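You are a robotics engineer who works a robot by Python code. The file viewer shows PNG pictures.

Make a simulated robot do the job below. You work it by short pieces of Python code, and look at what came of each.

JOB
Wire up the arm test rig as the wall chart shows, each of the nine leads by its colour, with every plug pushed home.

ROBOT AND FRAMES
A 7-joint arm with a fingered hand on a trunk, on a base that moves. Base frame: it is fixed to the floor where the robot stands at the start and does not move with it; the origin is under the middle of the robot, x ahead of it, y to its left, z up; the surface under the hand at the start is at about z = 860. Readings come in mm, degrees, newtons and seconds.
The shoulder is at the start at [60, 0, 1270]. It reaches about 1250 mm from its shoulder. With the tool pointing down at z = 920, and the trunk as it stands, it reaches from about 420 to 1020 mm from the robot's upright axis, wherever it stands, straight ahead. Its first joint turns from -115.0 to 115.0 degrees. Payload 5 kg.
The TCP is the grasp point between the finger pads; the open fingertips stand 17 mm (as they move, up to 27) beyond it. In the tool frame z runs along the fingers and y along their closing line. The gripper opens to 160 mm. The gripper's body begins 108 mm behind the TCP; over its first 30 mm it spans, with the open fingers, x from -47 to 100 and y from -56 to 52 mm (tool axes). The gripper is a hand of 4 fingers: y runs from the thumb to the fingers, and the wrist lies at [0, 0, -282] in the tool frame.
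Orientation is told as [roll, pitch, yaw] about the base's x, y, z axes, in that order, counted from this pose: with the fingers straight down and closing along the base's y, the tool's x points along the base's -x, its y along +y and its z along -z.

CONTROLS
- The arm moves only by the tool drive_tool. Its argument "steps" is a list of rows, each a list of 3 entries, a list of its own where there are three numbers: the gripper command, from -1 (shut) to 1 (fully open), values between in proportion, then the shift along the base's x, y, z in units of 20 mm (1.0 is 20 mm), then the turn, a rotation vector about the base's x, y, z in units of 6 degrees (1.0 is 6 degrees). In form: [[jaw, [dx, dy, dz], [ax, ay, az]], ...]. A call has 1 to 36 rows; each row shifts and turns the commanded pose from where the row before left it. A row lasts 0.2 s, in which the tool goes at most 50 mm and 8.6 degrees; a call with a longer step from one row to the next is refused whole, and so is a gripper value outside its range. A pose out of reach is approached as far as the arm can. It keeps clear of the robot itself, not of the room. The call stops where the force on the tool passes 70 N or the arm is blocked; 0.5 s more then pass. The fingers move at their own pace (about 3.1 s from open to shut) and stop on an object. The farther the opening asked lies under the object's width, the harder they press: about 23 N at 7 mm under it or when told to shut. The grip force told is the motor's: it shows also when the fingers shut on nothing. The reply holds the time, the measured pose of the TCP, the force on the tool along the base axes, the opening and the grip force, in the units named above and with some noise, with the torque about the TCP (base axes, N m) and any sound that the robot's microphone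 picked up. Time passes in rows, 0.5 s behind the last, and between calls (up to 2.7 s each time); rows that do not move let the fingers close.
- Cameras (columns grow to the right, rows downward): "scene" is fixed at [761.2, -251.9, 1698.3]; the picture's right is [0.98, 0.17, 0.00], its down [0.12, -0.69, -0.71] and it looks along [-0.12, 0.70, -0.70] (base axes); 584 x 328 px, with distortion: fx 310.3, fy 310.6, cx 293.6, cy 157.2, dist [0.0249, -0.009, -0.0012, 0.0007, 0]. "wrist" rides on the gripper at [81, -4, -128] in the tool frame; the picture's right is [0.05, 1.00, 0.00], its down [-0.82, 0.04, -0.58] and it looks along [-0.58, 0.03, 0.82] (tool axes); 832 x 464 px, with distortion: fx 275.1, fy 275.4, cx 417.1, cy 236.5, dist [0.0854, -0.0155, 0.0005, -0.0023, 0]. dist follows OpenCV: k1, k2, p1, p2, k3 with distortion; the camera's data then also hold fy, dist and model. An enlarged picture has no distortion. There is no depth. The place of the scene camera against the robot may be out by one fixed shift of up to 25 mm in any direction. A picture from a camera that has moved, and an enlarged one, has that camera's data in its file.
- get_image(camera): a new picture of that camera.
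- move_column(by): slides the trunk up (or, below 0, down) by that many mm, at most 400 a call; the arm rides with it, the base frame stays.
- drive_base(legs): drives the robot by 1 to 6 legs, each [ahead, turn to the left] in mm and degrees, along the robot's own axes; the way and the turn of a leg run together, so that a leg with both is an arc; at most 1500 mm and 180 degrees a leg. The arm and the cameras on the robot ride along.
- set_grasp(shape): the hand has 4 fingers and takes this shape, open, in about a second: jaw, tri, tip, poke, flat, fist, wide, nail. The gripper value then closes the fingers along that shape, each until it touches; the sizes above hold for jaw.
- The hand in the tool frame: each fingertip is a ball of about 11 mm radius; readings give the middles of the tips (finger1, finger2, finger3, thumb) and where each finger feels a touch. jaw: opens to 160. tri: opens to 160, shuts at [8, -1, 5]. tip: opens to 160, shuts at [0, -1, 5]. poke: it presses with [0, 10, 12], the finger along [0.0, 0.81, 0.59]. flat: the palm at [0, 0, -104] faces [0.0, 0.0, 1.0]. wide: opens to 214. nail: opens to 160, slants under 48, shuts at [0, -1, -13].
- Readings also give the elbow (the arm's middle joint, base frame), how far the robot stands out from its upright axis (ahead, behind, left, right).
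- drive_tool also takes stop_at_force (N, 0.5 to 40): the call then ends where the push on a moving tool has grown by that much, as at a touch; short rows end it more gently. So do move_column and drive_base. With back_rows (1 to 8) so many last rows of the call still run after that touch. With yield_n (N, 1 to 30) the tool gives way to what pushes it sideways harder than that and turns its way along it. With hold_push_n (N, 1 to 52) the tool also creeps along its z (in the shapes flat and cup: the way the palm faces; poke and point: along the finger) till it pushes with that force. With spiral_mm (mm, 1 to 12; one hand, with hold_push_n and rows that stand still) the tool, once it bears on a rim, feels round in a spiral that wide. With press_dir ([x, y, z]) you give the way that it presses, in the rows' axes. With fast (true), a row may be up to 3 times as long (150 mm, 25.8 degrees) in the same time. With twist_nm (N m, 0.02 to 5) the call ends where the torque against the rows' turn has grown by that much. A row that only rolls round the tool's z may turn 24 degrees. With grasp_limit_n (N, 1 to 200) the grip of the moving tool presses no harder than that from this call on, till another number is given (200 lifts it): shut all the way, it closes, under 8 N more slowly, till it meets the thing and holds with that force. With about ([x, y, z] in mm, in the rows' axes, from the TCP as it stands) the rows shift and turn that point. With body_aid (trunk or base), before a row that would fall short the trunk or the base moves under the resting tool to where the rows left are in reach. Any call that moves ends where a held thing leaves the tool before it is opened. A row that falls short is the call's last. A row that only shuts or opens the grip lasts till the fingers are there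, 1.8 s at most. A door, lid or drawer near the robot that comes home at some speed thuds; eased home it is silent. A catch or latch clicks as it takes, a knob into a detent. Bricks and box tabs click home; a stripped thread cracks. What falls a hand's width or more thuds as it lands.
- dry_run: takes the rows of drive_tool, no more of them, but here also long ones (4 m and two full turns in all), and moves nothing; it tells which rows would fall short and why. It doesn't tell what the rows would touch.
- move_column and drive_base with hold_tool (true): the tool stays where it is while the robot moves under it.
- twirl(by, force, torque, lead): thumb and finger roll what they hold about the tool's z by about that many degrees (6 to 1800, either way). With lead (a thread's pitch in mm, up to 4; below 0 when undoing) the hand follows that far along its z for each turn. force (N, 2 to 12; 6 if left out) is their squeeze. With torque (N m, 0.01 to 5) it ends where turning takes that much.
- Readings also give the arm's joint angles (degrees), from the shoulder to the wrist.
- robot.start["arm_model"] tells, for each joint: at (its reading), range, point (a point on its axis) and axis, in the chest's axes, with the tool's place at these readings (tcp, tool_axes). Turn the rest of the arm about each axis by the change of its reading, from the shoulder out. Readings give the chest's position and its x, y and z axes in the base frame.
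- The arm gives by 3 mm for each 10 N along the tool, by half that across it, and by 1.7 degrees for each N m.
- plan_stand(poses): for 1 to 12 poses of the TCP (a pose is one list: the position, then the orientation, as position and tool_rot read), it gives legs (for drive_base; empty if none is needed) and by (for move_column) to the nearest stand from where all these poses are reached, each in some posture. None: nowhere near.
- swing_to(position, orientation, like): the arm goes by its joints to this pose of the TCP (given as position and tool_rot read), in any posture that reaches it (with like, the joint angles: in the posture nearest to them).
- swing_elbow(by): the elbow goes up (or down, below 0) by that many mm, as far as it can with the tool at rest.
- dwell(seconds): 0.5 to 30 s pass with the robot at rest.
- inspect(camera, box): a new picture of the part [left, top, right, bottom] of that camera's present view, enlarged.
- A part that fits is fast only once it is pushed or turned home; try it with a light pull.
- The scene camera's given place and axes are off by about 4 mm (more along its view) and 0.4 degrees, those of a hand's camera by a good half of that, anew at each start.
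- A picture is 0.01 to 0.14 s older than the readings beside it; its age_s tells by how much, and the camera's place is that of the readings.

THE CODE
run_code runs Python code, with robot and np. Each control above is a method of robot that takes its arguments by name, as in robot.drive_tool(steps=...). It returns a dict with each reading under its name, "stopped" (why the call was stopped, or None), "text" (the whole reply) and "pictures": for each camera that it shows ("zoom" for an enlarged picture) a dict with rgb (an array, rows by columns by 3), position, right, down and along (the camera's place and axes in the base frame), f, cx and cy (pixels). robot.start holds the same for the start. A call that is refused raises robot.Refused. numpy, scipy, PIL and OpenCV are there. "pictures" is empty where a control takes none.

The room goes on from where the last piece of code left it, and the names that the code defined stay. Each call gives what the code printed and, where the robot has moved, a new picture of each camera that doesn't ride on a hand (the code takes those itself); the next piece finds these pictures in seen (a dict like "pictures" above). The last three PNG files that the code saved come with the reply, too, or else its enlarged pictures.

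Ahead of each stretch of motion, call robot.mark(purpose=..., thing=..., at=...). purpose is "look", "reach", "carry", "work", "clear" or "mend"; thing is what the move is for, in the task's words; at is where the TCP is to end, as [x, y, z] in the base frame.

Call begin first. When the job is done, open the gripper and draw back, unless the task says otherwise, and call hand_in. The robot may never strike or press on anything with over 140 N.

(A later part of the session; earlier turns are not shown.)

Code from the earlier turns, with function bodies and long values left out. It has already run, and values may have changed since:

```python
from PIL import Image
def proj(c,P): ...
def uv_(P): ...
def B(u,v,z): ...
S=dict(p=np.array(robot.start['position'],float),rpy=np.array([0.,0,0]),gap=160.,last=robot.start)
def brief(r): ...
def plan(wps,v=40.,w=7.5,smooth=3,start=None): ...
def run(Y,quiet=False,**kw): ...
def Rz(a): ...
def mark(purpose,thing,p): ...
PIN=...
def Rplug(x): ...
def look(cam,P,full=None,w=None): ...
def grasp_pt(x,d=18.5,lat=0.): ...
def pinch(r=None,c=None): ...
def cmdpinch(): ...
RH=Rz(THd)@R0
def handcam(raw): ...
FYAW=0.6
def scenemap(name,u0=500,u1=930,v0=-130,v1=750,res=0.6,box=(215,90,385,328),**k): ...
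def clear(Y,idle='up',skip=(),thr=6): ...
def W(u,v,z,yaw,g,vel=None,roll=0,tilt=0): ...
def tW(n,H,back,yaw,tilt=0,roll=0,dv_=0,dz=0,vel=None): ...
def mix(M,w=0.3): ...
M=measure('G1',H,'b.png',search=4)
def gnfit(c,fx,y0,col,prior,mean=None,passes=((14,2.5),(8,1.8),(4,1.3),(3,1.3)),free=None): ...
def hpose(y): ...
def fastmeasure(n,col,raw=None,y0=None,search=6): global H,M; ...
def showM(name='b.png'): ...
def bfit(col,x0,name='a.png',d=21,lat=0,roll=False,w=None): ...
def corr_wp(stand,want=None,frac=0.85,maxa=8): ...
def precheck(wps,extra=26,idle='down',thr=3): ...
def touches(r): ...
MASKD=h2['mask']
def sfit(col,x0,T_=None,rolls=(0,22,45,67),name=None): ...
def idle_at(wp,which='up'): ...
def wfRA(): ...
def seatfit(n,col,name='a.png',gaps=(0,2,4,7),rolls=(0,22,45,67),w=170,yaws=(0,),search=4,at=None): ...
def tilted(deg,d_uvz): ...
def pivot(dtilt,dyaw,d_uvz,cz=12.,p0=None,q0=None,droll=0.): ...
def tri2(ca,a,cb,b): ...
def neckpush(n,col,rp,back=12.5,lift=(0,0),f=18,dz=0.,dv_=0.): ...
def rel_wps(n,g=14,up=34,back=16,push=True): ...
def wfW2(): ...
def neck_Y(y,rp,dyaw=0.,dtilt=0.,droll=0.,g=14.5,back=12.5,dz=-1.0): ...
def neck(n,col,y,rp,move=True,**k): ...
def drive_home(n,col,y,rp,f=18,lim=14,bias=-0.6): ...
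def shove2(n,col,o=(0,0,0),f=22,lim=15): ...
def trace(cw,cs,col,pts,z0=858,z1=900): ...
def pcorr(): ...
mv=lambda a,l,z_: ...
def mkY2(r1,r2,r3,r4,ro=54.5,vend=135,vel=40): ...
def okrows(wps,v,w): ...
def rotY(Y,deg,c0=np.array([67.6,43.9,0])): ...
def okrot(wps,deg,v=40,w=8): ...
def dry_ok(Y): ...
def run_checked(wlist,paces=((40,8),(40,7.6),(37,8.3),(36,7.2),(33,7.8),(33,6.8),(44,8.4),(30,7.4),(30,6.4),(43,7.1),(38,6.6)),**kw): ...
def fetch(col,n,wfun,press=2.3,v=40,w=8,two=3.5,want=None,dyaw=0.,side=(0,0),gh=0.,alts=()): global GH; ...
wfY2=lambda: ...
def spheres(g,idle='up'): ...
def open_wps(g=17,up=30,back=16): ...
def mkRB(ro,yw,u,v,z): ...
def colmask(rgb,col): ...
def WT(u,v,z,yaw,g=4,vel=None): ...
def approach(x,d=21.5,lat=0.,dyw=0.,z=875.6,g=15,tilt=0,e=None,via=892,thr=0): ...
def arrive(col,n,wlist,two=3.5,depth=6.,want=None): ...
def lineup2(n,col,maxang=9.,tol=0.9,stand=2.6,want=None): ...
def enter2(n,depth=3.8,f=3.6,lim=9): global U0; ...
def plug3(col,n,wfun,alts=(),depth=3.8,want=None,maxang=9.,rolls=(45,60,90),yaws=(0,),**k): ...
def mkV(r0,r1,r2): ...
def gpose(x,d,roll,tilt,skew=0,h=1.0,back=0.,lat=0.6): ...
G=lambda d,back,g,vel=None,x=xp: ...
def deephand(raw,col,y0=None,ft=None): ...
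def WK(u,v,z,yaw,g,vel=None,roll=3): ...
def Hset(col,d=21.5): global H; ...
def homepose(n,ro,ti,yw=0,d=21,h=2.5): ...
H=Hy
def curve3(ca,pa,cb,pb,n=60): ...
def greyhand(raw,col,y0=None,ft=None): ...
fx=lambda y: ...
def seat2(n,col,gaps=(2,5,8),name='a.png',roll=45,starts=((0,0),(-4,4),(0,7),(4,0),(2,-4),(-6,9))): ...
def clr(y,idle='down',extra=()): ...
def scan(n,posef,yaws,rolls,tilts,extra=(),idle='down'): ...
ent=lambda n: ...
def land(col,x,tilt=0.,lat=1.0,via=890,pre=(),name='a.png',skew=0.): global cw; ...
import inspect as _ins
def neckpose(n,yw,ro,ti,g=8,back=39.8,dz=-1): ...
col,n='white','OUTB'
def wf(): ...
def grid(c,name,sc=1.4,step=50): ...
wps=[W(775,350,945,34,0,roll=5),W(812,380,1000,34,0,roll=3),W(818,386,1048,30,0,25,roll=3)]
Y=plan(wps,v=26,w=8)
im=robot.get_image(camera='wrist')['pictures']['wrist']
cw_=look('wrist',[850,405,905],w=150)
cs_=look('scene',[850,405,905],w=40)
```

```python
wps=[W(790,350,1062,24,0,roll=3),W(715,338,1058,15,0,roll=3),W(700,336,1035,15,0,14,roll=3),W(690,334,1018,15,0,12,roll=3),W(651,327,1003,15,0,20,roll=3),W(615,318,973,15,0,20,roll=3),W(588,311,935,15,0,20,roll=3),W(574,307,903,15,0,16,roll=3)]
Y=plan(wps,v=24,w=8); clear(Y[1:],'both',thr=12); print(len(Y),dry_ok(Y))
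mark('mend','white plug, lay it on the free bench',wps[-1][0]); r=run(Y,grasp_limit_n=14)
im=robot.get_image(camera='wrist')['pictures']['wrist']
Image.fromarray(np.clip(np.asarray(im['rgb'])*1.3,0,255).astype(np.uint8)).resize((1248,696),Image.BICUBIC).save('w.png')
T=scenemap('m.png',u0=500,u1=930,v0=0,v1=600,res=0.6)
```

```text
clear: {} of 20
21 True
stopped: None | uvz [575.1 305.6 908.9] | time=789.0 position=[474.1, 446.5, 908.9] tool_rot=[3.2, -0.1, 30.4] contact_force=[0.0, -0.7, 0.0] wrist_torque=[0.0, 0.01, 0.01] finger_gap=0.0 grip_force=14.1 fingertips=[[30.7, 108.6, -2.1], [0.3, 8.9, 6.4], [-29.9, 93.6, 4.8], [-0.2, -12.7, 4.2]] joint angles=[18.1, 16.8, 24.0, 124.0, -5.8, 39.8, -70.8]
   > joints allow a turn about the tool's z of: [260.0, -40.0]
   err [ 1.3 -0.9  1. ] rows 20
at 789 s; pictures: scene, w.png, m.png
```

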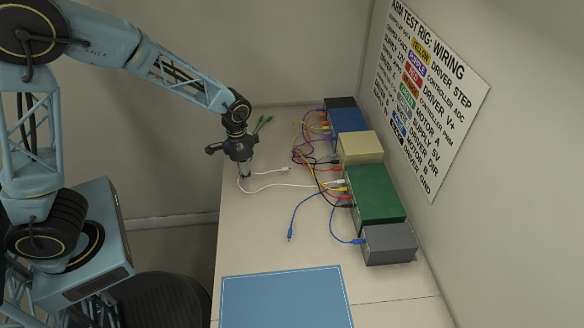

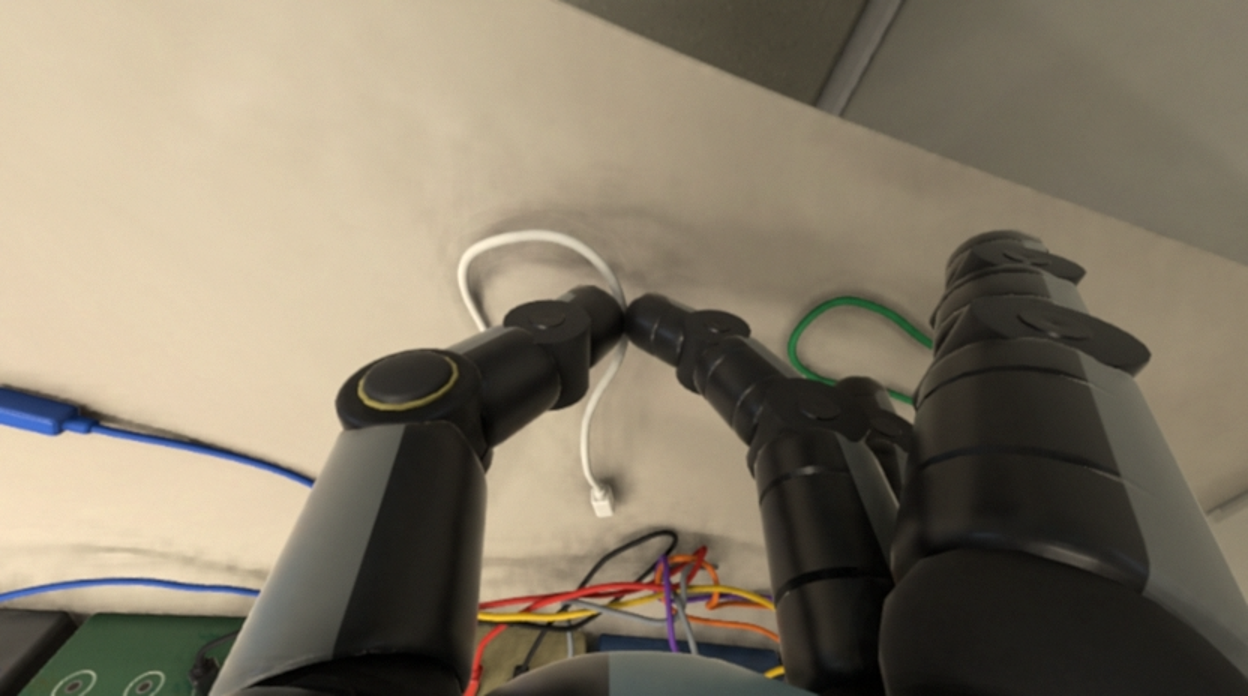

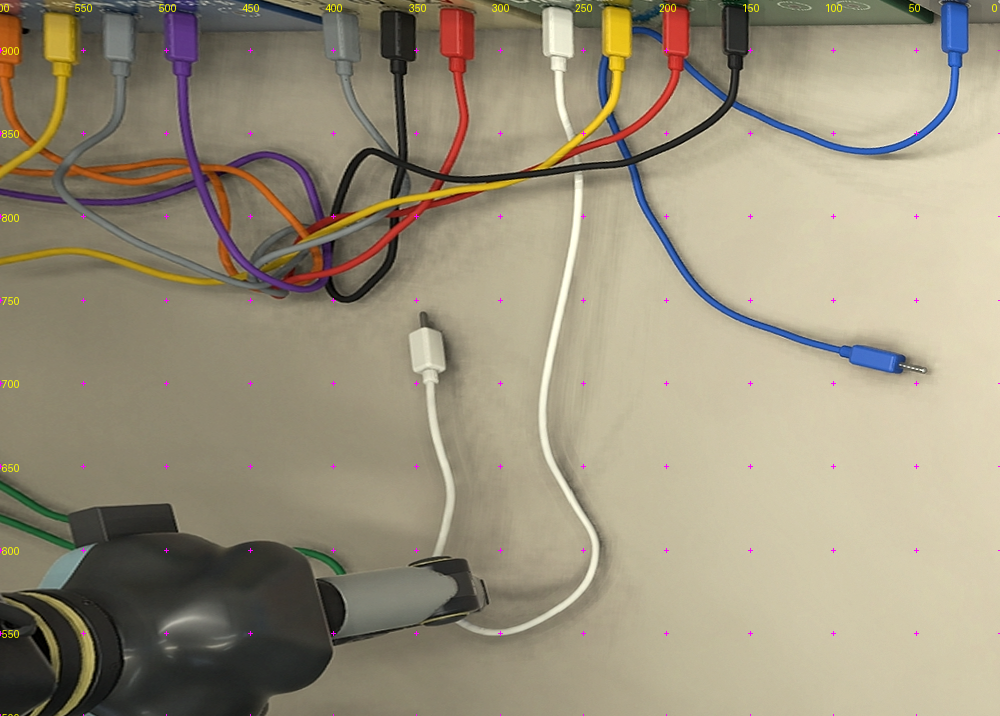

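```python
xs=sfit('white',[733,344,5])
g_=grasp_pt(xs,21.5)+[2.5,0.5]
mark('mend','white plug, let its cord go and pick it up again',B(g_[0],g_[1],908))
p0=S['p'].copy(); q0=S['rpy'].copy()
Y=np.vstack([np.r_[p0,q0,0],np.r_[p0,q0,22],plan([W(600,313,908,13,22,14,roll=2),W(680,336,912,xs[3],16,30),W(g_[0],g_[1],903,xs[3],15,18)],v=30,w=8,start=(p0,q0,22))[1:]])
r=run(Y)
T=scenemap('m.png',u0=500,u1=930,v0=0,v1=600,res=0.6)
S['p']=np.array(r['position'])+[0,0,0.8]
im=robot.get_image(camera='wrist')['pictures']['wrist']
Image.fromarray(np.clip(np.asarray(im['rgb'])*1.3,0,255).astype(np.uint8)).resize((1248,696),Image.BICUBIC).save('w.png')
x,off,dy,cw=bfit('white',np.r_[xs[:2]+[2.5,0.5],866.2,xs[3],0,0],'a.png',d=21.5,roll=True,w=200)
```

```text
scene fit white [732.4 343.8 868.5  10.1   0.  -33.7] [(0.27, 0), (0.28, 21), (0.29, -34), (0.29, -24)]
stopped: None | uvz [715.2 338.7 908.5] | time=792.2 position=[600.5, 515.4, 908.5] tool_rot=[0.3, -0.2, 25.3] contact_force=[-0.9, 0.5, 0.6] wrist_torque=[-0.02, -0.02, -0.01] finger_gap=15.1 grip_force=0.2 fingertips=[[29.8, 123.0, -14.2], [-0.3, 18.1, 5.9], [-30.8, 124.9, -13.7], [-0.6, -20.9, 4.0]] joint angles=[13.4, 29.4, 19.0, 103.0, -11.9, 49.3, -63.9]
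   > joints allow a turn about the tool's z of: [230.0, -70.0]
   err [ 1.9 -1.4  0.6] rows 10
bench fit white [742.1 349.5 866.2 -11.4   0.   15.9] good 0.04 off [ 5.1 14.8] = ahead/left [ 2.1 15.5] dyaw -21.4 pinch [715.9 338.9 904.6]
at 792 s; pictures: scene, m.png, w.png, a.png
```

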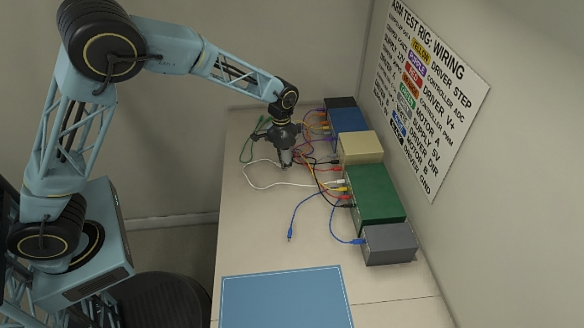

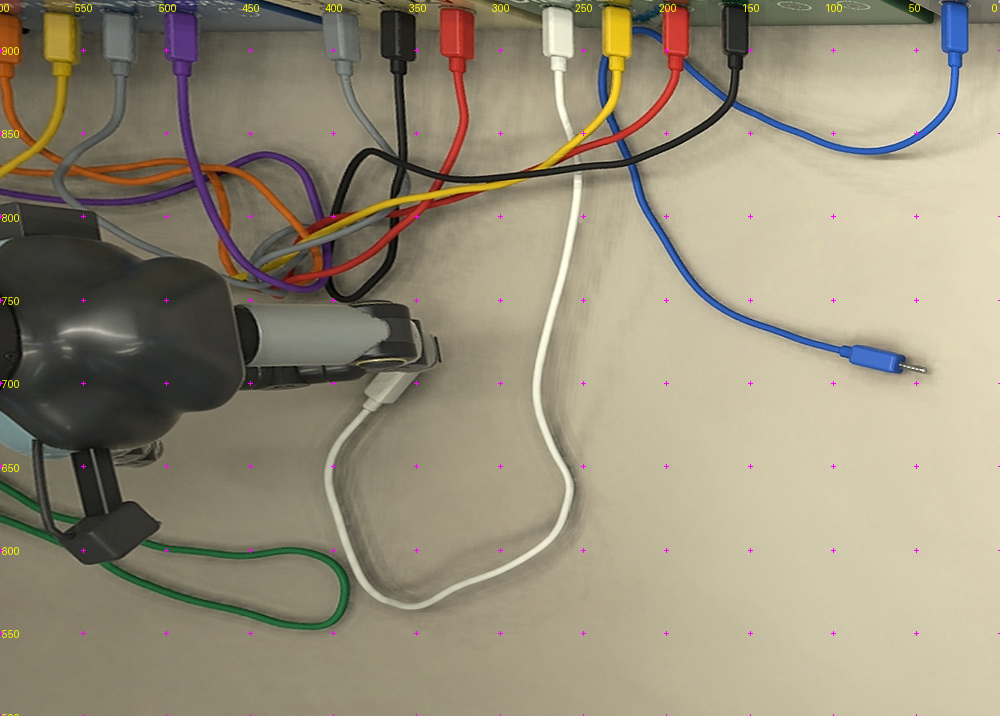

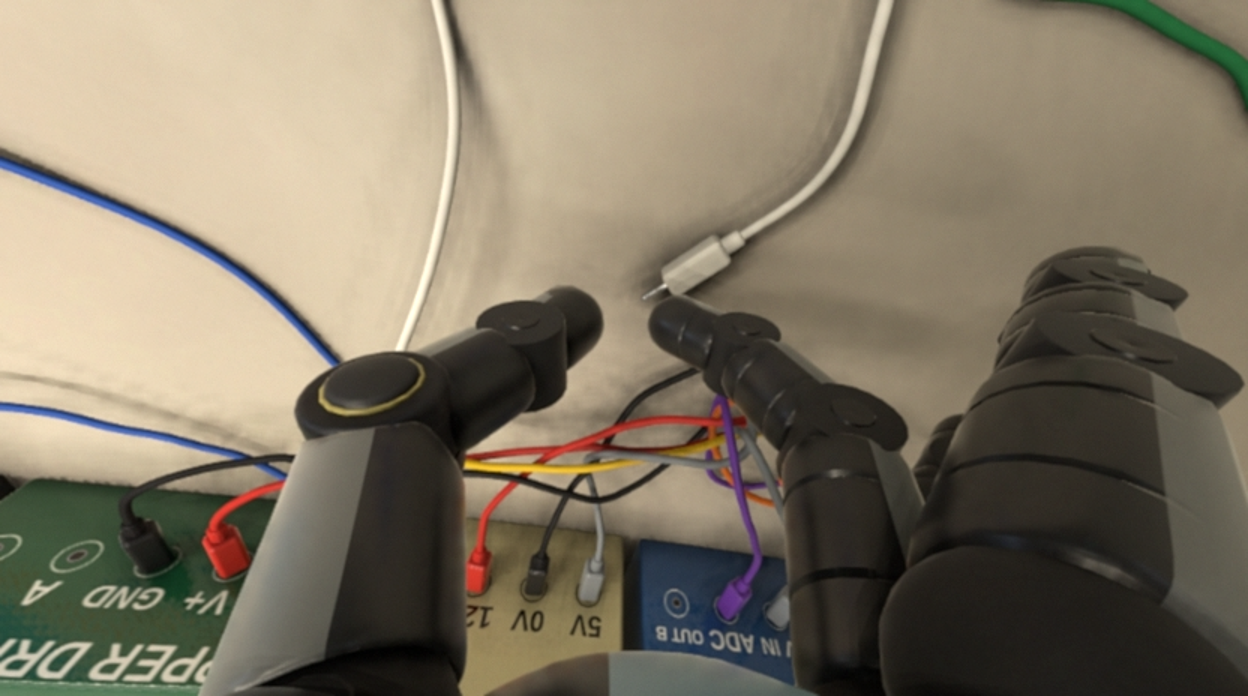

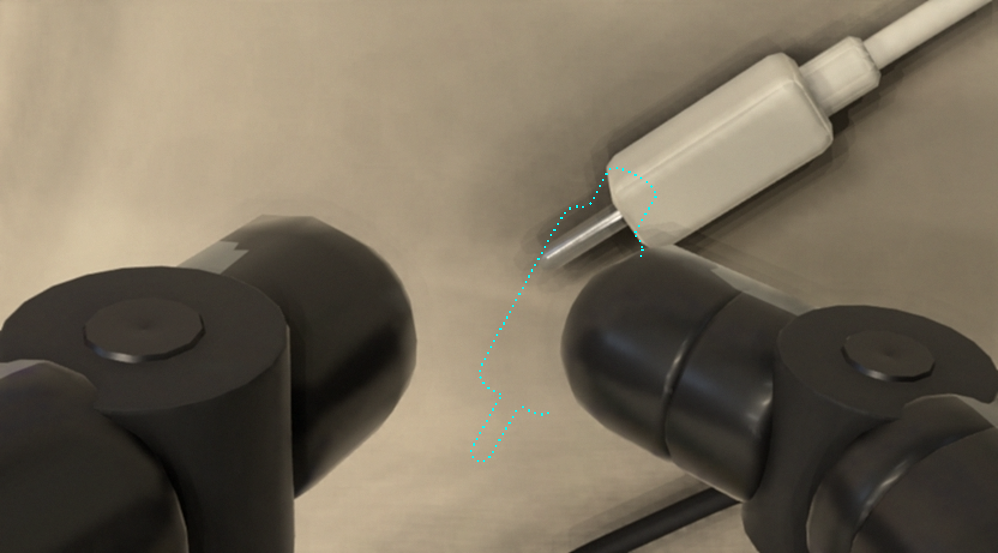

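```python
x,off,dy,cw=bfit('white',[712,358,866.2,-43,0,0],'a.png',d=17,roll=True,w=200)
for yw in (-20,-15,-10,-5):
    g_=grasp_pt(x,17); wp=W(g_[0],g_[1],873.7,yw,22,tilt=3); print(yw,idle_at(wp,'up'),idle_at(wp,'down'))
T=scenemap('m.png',u0=620,u1=850,v0=300,v1=600,res=0.3)
```

```text
bench fit white [ 7.115e+02  3.566e+02  8.669e+02 -4.080e+01 -1.000e-01  6.900e+00] good 0.45 off [-17.2  28.8] = ahead/left [-31.9  10.5] dyaw -50.9 pinch [715.9 338.9 904.6]
-20 [array([768., 474., 895.]), array([712., 495., 892.])] [array([759., 447., 876.]), array([703., 467., 873.])]
-15 [array([759., 480., 895.]), array([701., 495., 892.])] [array([752., 452., 876.]), array([694., 467., 873.])]
-10 [array([749., 485., 895.]), array([690., 495., 892.])] [array([745., 456., 876.]), array([686., 466., 873.])]
-5 [array([738., 489., 895.]), array([679., 494., 892.])] [array([737., 460., 876.]), array([677., 465., 873.])]
at 792 s; pictures: a.png, m.png
```

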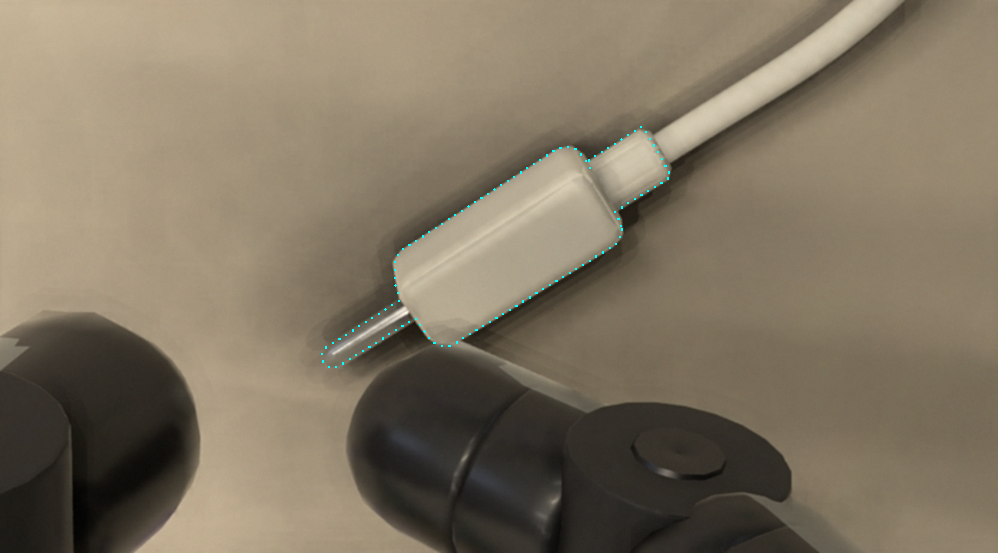

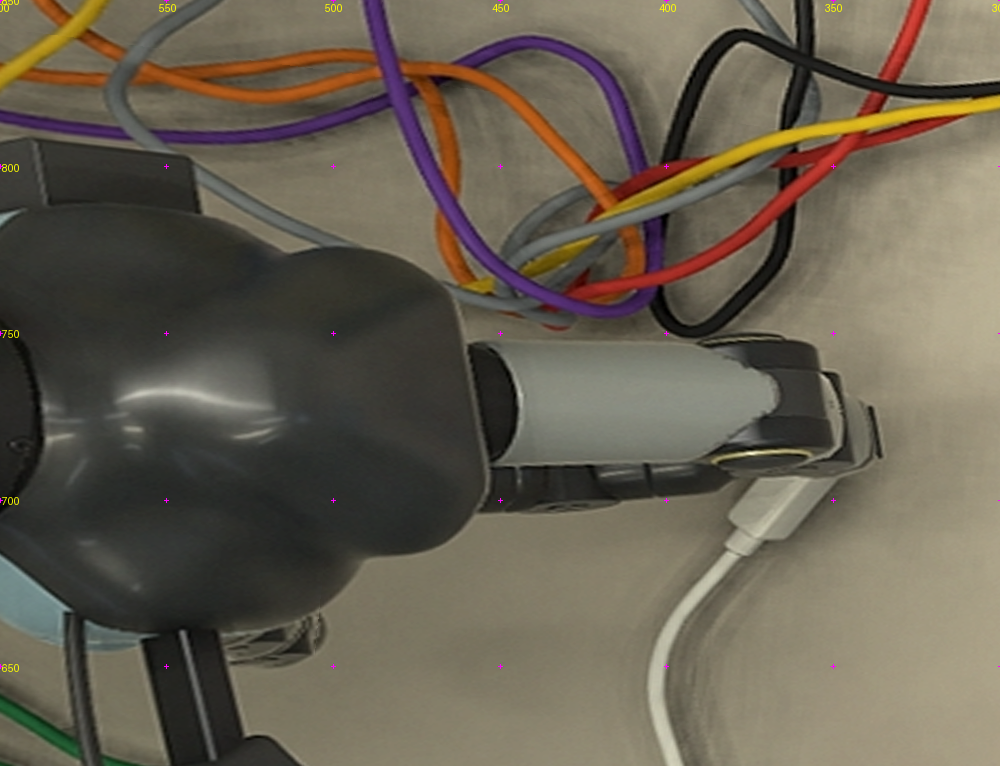

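```python
e_=pinch(c=cw)-cmdpinch(); g_=grasp_pt(x,17)-e_[:2]
wps=[W(g_[0],g_[1],893,-12,22,16,tilt=3),W(g_[0],g_[1],883,-12,22,6,tilt=3),W(g_[0],g_[1],877.5,-12,22,3.2,tilt=3)]
mark('mend','white plug, turn it straight on the bench',wps[-1][0]); r=run(plan(wps,smooth=1),quiet=True,grasp_limit_n=4)
x,off,dy,cw=bfit('white',x,'b.png',d=17,roll=True,w=200); print(r['stopped'],touches(r))
if np.hypot(*off)<4 and not r['stopped']:
    z=pinch(c=cw)[2]; P=cmdpinch()+[off[0]*0.9,off[1]*0.9,874.8-z]
    r=run(plan([W(*P,-12,22,3,tilt=3),W(*P,-7,15,3,tilt=3),W(*P,2,12,3,tilt=3)],w=4,smooth=1),grasp_limit_n=4)
    x2=np.r_[pinch()[:2]+Rz(-5)[:2,:2]@[19,0],866.2,-5,0,0]
    x,off,dy,cw=bfit('white',x2,'a.png',d=21.5,roll=True,w=200)
```

```text
bench fit white [ 7.107e+02  3.560e+02  8.660e+02 -4.180e+01  1.000e-01  5.800e+00] good 0.37 off [-0.3  0.6] = ahead/left [-0.6  0.3] dyaw -29.8 pinch [698.2 366.7 877.3]
None [None, None, None, None]
stopped: None | uvz [696.3 367.1 878.6] | time=795.5 position=[574.8, 537.8, 878.6] tool_rot=[-0.1, -3.3, 17.4] contact_force=[-0.1, 0.0, 0.2] wrist_torque=[0.0, -0.01, -0.02] finger_gap=15.0 grip_force=3.6 fingertips=[[30.2, 114.2, -6.2], [0.6, 15.7, 4.5], [-30.5, 111.0, -3.3], [0.3, -18.1, 3.2]] joint angles=[7.5, 29.8, 15.9, 106.6, -14.1, 42.6, -50.7]
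   > touch: [-, [2.2, 5.6, 7.1], -, [-3.8, -7.6, 7.5]]
   > joints allow a turn about the tool's z of: [180.0, -110.0]
   err [-0.9 -1.2 -1.3] rows 5
bench fit white [ 7.134e+02  3.612e+02  8.654e+02 -1.360e+01 -2.000e-01  9.000e-01] good 0.40 off [-4.4 -0.6] = ahead/left [-4.2 -1.6] dyaw -15.8 pinch [697.  366.8 873.2]
at 795 s; pictures: scene, b.png, a.png
```

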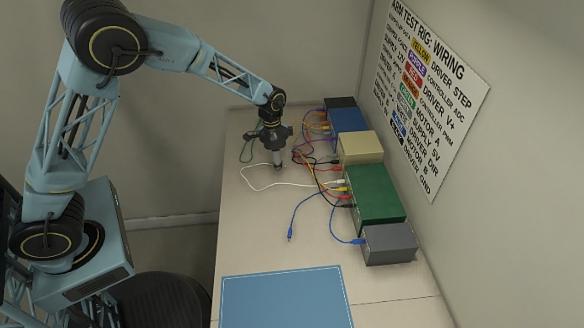

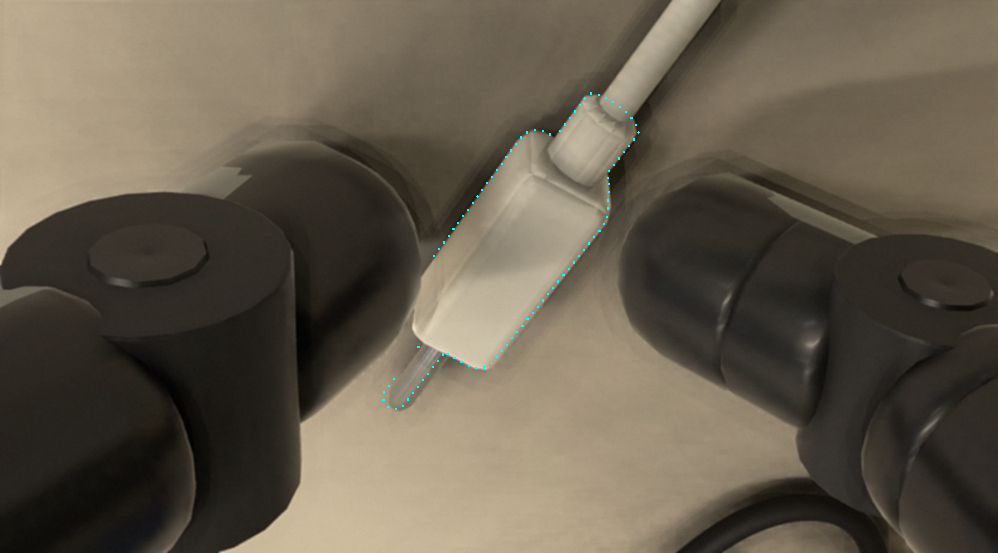

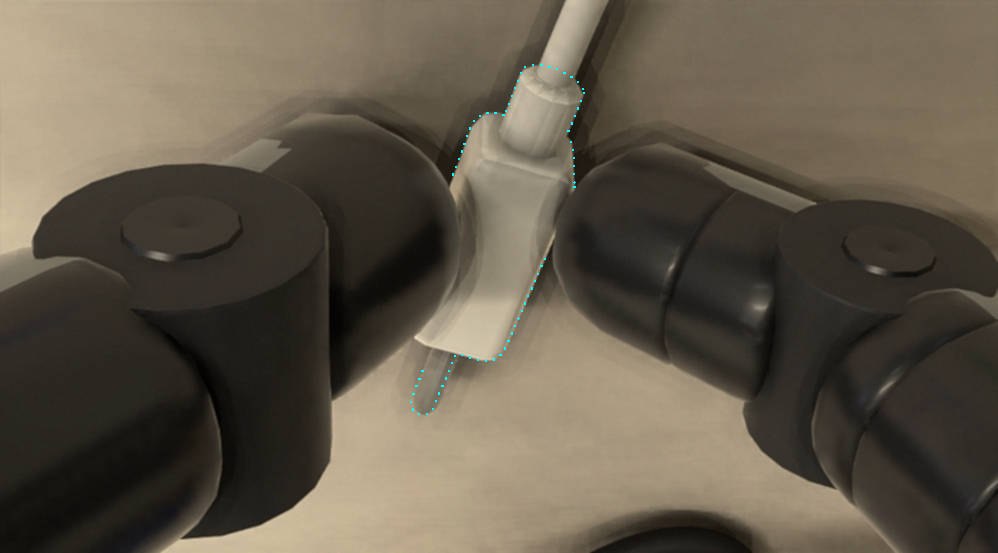

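```python
P=cmdpinch(); P1=P+[off[0]*0.95,off[1]*0.95+0.5,0.3]
mark('reach','white plug',B(*P1))
p0=S['p'].copy(); q0=S['rpy'].copy()
Y=np.vstack([np.r_[p0,q0,12],np.r_[p0,q0,17],plan([W(*P1,-5.5,17,2.5,tilt=3)],w=4,smooth=1,start=(p0,q0,17))[1:]])
r=run(Y,quiet=True,grasp_limit_n=9); print(r['stopped'],touches(r))
x,off,dy,cw=bfit('white',x,'a.png',d=21.5,lat=1.0,roll=True,w=200)
```

```text
None [None, None, None, None]
bench fit white [ 7.112e+02  3.603e+02  8.662e+02 -1.750e+01 -1.000e-01  7.000e-01] good 0.41 off [-2.8  0.6] = ahead/left [-2.9 -0.2] dyaw -12.1 pinch [693.8 367.1 874.3]
at 797 s; pictures: scene, a.png
```

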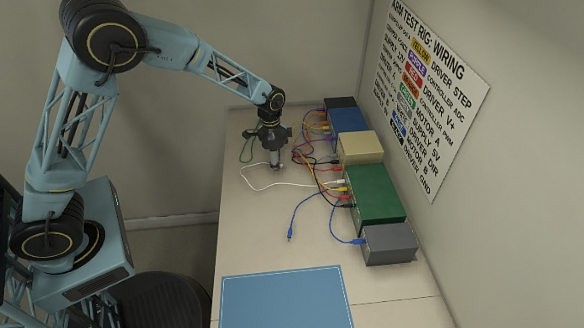

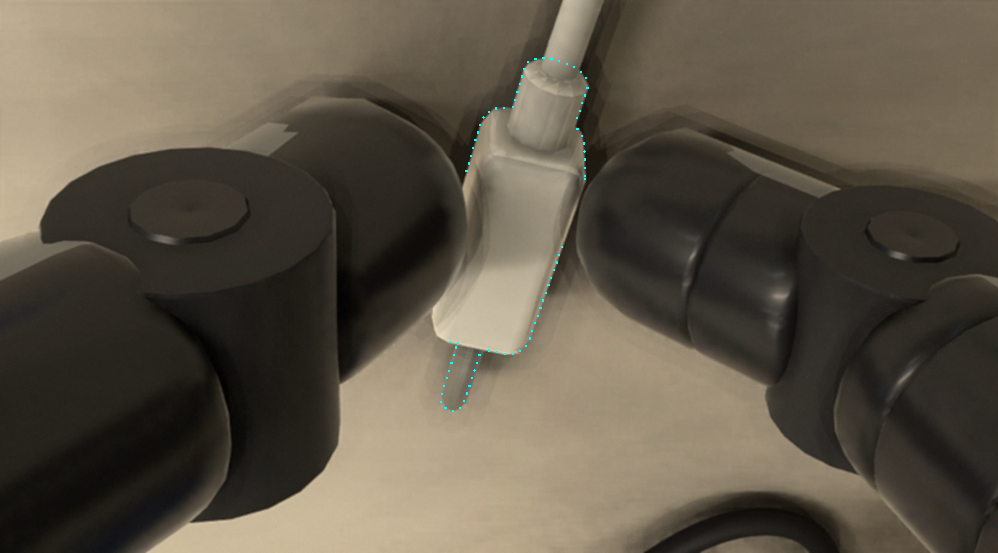

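```python
P=cmdpinch()+[off[0],off[1],0]
r=run(plan([W(P[0],P[1],P[2],-8.5,17,2.5,tilt=3),W(P[0],P[1],P[2]-3.3,-8.5,17,2.5,tilt=3)],w=4,smooth=1),stop_at_force=2.5)
x,off,dy,cw=bfit('white',x,'a.png',d=21.5,lat=1.0,roll=True,w=200)
Hset('white'); H['tip'][2]=-14.0; H['tip'][1]=-0.6-35.5*np.sin(np.radians(5))
def wf(): return [W(700,368,925,-3,0,tilt=3),W(755,385,962,5,0,roll=6,tilt=3),tW(n,H,45,8,3,10,dz=55),tW(n,H,14,8,3,11,dz=30,vel=20),tW(n,H,8,8,3,11,dz=7,vel=12),tW(n,H,7,8,3,11,vel=6)]
print(precheck(wf()))
Y=plan(wf(),v=40,w=8,start=(S['p']+[0,0,18],S['rpy'],0.))
for y_ in Y[-9:]: print(uv_(y_[:3]).round(0),clr(np.r_[y_[:6],11],'down')[:3])
```

```text
stopped: stopped in row 3: the force on the tool changed by as much as was asked; the commanded pose now lies on the row's line, as far along as the tool got | uvz [690.1 368.5 878.6] | time=797.8 position=[568.4, 537.5, 878.6] tool_rot=[-0.2, -3.3, 7.1] contact_force=[-0.5, -0.4, 0.8] wrist_torque=[0.0, 0.0, 0.01] finger_gap=16.0 grip_force=0.1 fingertips=[[30.2, 114.2, -6.2], [0.6, 15.9, 4.6], [-30.5, 111.0, -3.3], [-0.3, -19.0, 2.9]] joint angles=[4.6, 29.3, 13.0, 106.9, -12.7, 42.6, -40.9]
   > touch: [-, -, -, [2.4, -15.3, 12.2]]
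   > joints allow a turn about the tool's z of: [170.0, -120.0]
   > stopped in row 3: the force on the tool changed by as much as was asked; the commanded pose now lies on the row's line, as far along as the tool got
   err [0. 0. 0.] rows 3
bench fit white [ 7.086e+02  3.605e+02  8.664e+02 -2.000e+01 -1.000e-01  1.100e+00] good 0.40 off [-1.7  0.5] = ahead/left [-1.8 -0.1] dyaw -11.8 pinch [690.4 368.3 874. ]
clear: {'plug OUTA': (9.1, 'idle', 11)} of 12
13 rows
True
[770. 391. 963.] [(80.8, 'bench', 'nail'), (96.3, 'plug 5VIN', 'idle'), (101.1, 'plug OUTA', 'idle')]
[803. 404. 966.] [(79.4, 'plug 5V', 'nail'), (80.6, 'plug 5VIN', 'idle'), (81.9, 'plug OUTA', 'idle')]
[831. 412. 962.] [(56.1, 'controller', 'idle'), (60.4, 'plug 5V', 'nail'), (60.7, 'supply', 'thumb')]
[851. 416. 953.] [(35.7, 'controller', 'idle'), (40.0, 'supply', 'thumb'), (42.7, 'plug ADC', 'nail')]
[861. 416. 941.] [(24.2, 'controller', 'idle'), (28.7, 'plug ADC', 'nail'), (29.6, 'supply', 'thumb')]
[867. 416. 929.] [(18.1, 'controller', 'idle'), (18.4, 'plug ADC', 'nail'), (23.6, 'supply', 'thumb')]
[869. 416. 920.] [(13.2, 'plug ADC', 'nail'), (15.9, 'plug OUTA', 'idle'), (16.0, 'controller', 'idle')]
[870. 416. 915.] [(10.8, 'plug OUTA', 'idle'), (11.9, 'plug ADC', 'nail'), (14.5, 'plug 5V', 'thumb')]
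[870. 416. 913.] [(9.0, 'plug OUTA', 'idle'), (11.9, 'plug ADC', 'nail'), (13.1, 'plug 5V', 'thumb')]
at 798 s; pictures: scene, a.png
```

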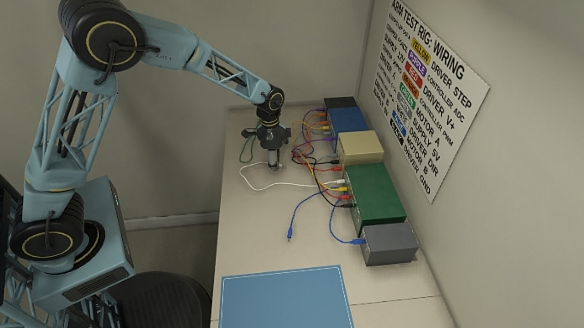

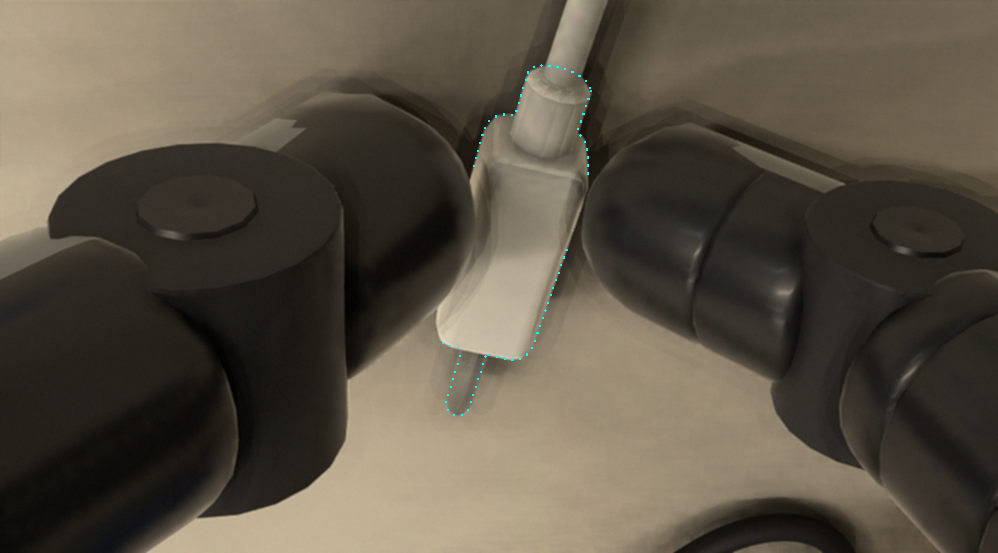

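```python
Hset('white',20); H['tip'][2]=-14.0; H['tip'][1]=-0.6-34*np.sin(np.radians(6))
fasthand=greyhand
ok=fetch(col,n,wf,press=3.0,two=99)
print(ok); showM('b.png'); brief(S['last'])
```

```text
lifted: t 799.7 stopped None gap 12.3 grip 9.5 [[30.0, 94.3, 4.5], [-0.1, 13.6, 5.2], [-29.7, 94.9, 4.4], [0.1, -17.1, 2.9]] [None, [1.6, 5.5, 5.9], None, [-1.1, -6.5, 7.5]]
pace 40 8 12
carried: t 802.3 stopped None gap 12.1 grip 9.3 force [0.3 0.6 0. ] [None, [0.6, 5.7, 6.5], None, [-0.9, -6.6, 7.0]] [[31.1, 94.0, 4.5], [-0.1, 13.6, 5.2], [-29.7, 94.9, 4.4], [-0.4, -16.1, 3.2]]
in hand: d 20.3 lat 0.25 yaw -1.8 pitch -4.1 z -13.1 roll 4.8 good [0.16, 0.15, 0.15, 0.03, 0.15] tip [ 33.8  -0.8 -15.6]
ring [913.4 420.3 900.8] R 7.70 score 74 | by ring [ 8.37 -1.64  0.83] by plane [ 8.51 -1.59  0.68] | axis yaw 6.9 pitch -1.5 | 0.58s
True
stopped: None | uvz [870.8 414.6 912.4] | time=802.3 position=[730.5, 629.7, 912.4] tool_rot=[10.5, -2.9, 23.7] contact_force=[0.1, 0.7, 0.0] wrist_torque=[-0.01, -0.02, 0.0] finger_gap=12.1 grip_force=9.3 fingertips=[[31.1, 94.0, 4.5], [-0.1, 13.6, 5.2], [-29.7, 94.9, 4.4], [-0.4, -16.1, 3.2]] joint angles=[14.7, 44.8, 21.3, 76.2, -6.8, 55.4, -70.0]
   > touch: [-, [0.6, 5.7, 6.5], -, [-0.9, -6.6, 7.0]]
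   > joints allow a turn about the tool's z of: [270.0, -100.0]
at 802 s; pictures: scene, b.png
```

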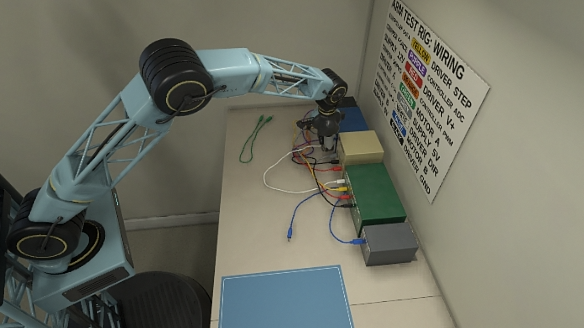

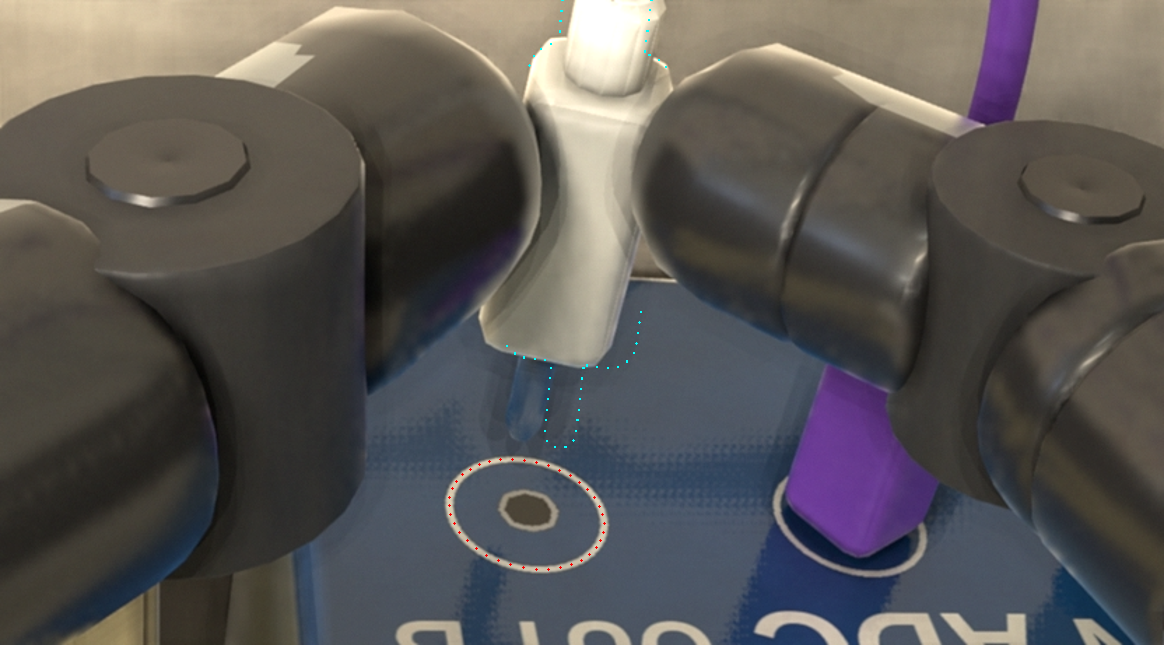

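```python
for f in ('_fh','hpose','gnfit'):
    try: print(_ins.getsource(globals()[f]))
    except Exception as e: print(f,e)
def skewhand(raw,col,y0=None,ft=None):
    h=handcam(raw); h['mask']=H['h']['mask'] if 'h' in H else MASKD
    m_=np.array([20.3,-0.4,-13.1,-8,-3.5,4.])
    res=[gnfit(h,lambda y:y,(m_+[0,0,0,dy_,0,0]) if y0 is None else y0,col,(2.5,1.0,0.5,6,4,5),m_) for dy_ in ((0,-3,3) if y0 is None else (0,))]
    x,g=max(res,key=lambda t:t[1]); tip=x[:3]+Rplug(x)@np.array([PIN[col][0],0,0]); print('skew hold',x.round(1),round(g,2),tip.round(1))
    return dict(y=x,x=x,col=col,raw=raw,tip=tip,h=h,good=g+0.15)
print(H['x'],H['y'])
fasthand=skewhand
print(fastmeasure(n,col,search=4)); showM('b.png')
```

```text
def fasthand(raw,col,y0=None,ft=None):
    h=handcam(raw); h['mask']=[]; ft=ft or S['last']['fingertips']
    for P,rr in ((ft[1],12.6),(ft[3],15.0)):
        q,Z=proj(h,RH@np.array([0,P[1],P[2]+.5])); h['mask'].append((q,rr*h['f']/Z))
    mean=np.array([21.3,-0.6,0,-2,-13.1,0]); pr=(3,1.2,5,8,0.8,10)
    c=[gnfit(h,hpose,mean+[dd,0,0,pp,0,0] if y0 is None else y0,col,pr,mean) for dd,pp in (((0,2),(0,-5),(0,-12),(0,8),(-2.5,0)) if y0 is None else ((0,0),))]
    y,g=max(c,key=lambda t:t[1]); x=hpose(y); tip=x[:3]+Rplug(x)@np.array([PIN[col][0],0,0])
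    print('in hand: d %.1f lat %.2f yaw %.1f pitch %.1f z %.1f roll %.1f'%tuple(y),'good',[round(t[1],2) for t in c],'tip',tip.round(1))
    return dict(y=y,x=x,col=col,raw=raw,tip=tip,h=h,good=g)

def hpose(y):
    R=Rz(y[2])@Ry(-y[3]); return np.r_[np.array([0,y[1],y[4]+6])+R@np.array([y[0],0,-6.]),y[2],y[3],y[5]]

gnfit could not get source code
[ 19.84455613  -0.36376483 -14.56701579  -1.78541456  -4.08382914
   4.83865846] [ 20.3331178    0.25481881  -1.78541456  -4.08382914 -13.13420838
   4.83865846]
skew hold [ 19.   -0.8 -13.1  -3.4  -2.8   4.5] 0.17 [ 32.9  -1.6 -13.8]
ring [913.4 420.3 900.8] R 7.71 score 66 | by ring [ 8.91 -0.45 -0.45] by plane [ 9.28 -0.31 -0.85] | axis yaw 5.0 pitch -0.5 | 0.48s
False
at 802 s; pictures: b.png
```

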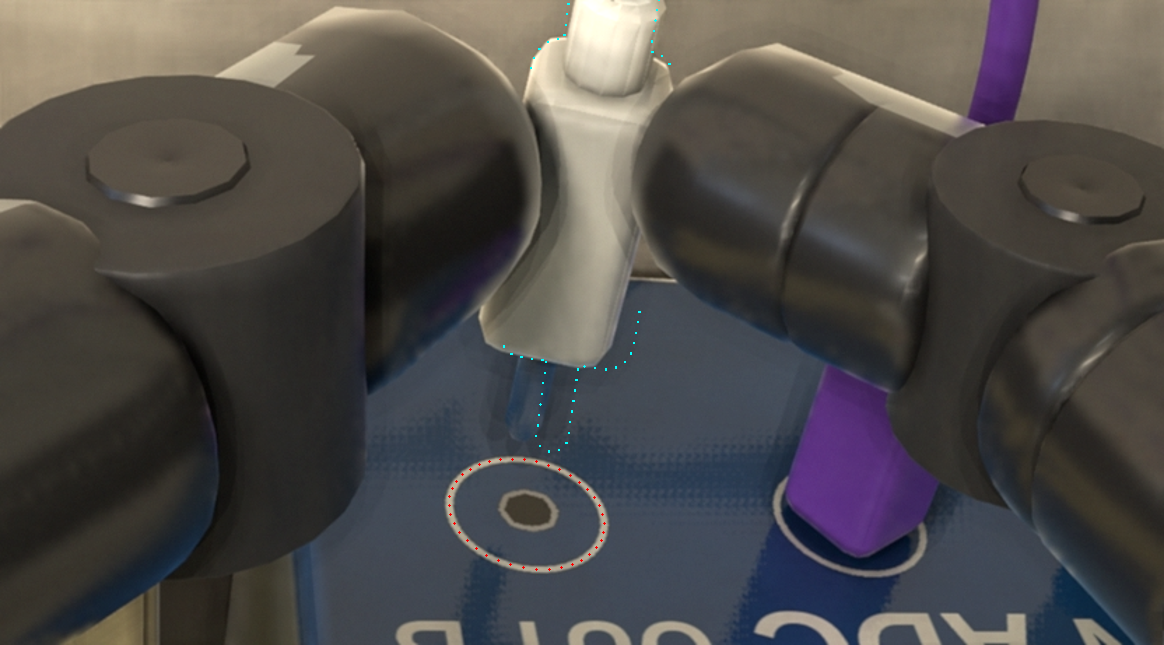

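```python
def skewhand(raw,col,y0=None,ft=None):
    h=handcam(raw); h['mask']=[]; ft=ft or S['last']['fingertips']
    for P,rr in ((ft[1],12.6),(ft[3],15.0)):
        q,Z=proj(h,RH@np.array([0,P[1],P[2]+.5])); h['mask'].append((q,rr*h['f']/Z))
    mean=np.array([20.5,-0.4,SKEW,-3,-13.1,2]); pr=(3,1.2,6,8,0.8,10)
    c=[gnfit(h,hpose,mean+[0,0,dd,pp,0,0] if y0 is None else y0,col,pr,mean) for dd,pp in (((0,0),(-3,0),(3,0),(0,-5),(0,5)) if y0 is None else ((0,0),))]
    y,g=max(c,key=lambda t:t[1]); x=hpose(y); tip=x[:3]+Rplug(x)@np.array([PIN[col][0],0,0])
    print('in hand: d %.1f lat %.2f yaw %.1f pitch %.1f z %.1f roll %.1f'%tuple(y),'good',[round(t[1],2) for t in c],'tip',tip.round(1))
    return dict(y=y,x=x,col=col,raw=raw,tip=tip,h=h,good=g+0.1)
SKEW=-7; fasthand=skewhand
print(fastmeasure(n,col,search=4)); showM('b.png')
```

```text
in hand: d 19.9 lat -0.15 yaw -7.5 pitch -3.2 z -13.1 roll 6.5 good [0.31, 0.33, 0.32, 0.31, 0.32] tip [ 33.2  -4.5 -15. ]
ring [913.4 420.3 900.8] R 7.71 score 69 | by ring [8.16 2.1  1.21] by plane [8.54 2.23 0.81] | axis yaw 1.1 pitch -1.7 | 0.57s
True
at 802 s; pictures: b.png
```

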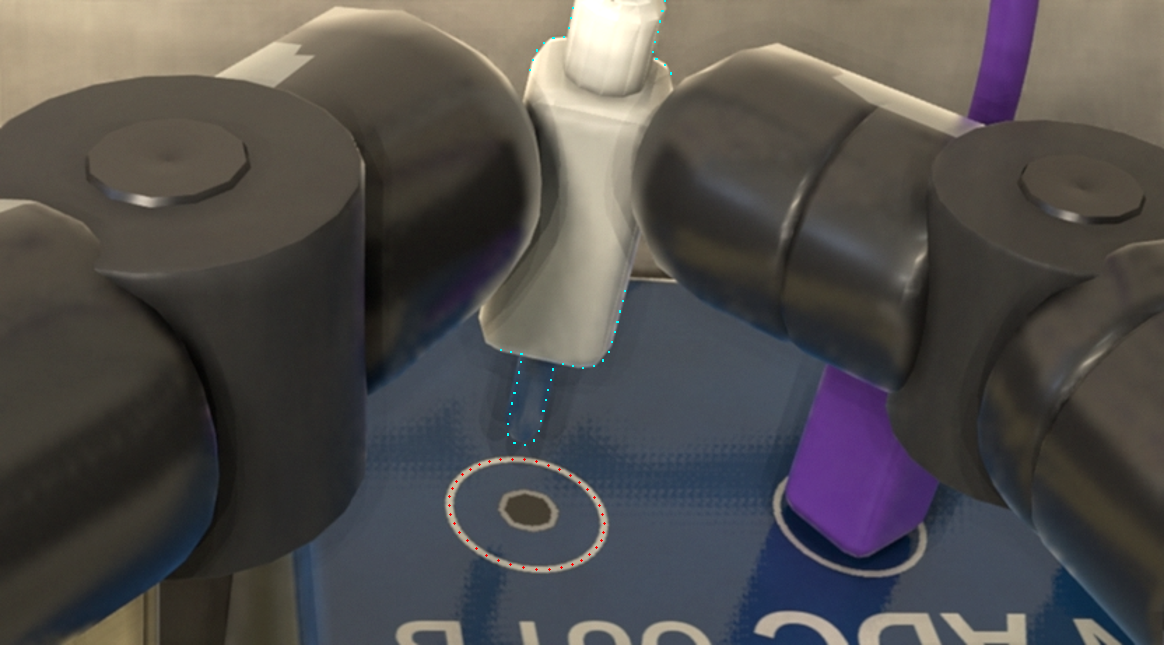

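```python
e=mix(M); want=Rz(FYAW+2.6)@np.array([1,0,0.])
p,q=corr_wp(3.0,want,frac=1.0)
ye=np.r_[p+B(3+5.5,0,0),q,11]; print(q,uv_(ye[:3]).round(1),clr(ye,'down')[:4])
r=run(plan([(p,q,0)],v=4.0,w=4,smooth=1),quiet=True)
ok=(not r['stopped']) and fastmeasure(n,col,y0=H['y'],search=4)
e=mix(M); print(ok,e)
if ok and np.hypot(e[1],e[2])<1.5 and e[0]<5:
    d=enter2(n,5.5,f=3.8)
showM('b.png'); brief(S['last'])
y,rp=seatfit(n,col,gaps=(7,9,11,13),rolls=(5,16,30),yaws=(0,4),search=5)
```

```text
[10.85023881 -4.62466211 24.83418504] [885.4 417.8 912.9] [(2.5, 'controller', 'idle'), (4.2, 'supply', 'thumb'), (5.5, 'plug ADC', 'nail'), (8.8, 'plug OUTA', 'idle')]
in hand: d 19.8 lat -0.15 yaw -7.2 pitch -2.9 z -13.1 roll 7.5 good [0.36] tip [ 33.2  -4.4 -14.8]
ring [913.4 420.5 901. ] R 7.72 score 59 | by ring [ 3.76 -0.57 -0.56] by plane [ 4.21 -0.4  -1.03] | axis yaw 2.8 pitch 0.4 | 0.28s
True [ 4.07234285 -0.44908866 -0.8855422 ]
enter: t 805.2 stopped stopped in row 6: the force on the tool changed by as much a depth 5.2 force [ 1.  -0.2  0.7] torque [-0.01, -0.03, -0.03] gap 12.2
stopped: stopped in row 6: the force on the tool changed by as much as was asked; the commanded pose now lies on the row's line, as far along as the tool got | uvz [884.6 416.2 915.1] | time=805.2 position=[743.4, 634.9, 915.1] tool_rot=[10.6, -4.4, 25.2] contact_force=[1.0, 0.1, 0.7] wrist_torque=[-0.01, -0.03, -0.03] finger_gap=12.2 grip_force=8.6 fingertips=[[31.1, 94.0, 4.5], [-0.1, 13.6, 5.2], [-29.7, 94.9, 4.4], [-0.4, -16.1, 3.2]] joint angles=[14.9, 45.5, 21.6, 74.7, -7.5, 55.0, -71.7]
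   > touch: [-, [1.2, 5.2, 6.2], -, [-0.8, -6.3, 7.8]]
   > joints allow a turn about the tool's z of: [280.0, -100.0]
   > stopped in row 6: the force on the tool changed by as much as was asked; the commanded pose now lies on the row's line, as far along as the tool got
seat OUTB ring [913.4 419.5 901.7] 36 | gap 8.0 yaw 2.7 pitch 0.5 roll 17 good 0.33 | rear - pinch [-6.1  1.5 -9.3]
at 805 s; pictures: scene, b.png, a.png
```

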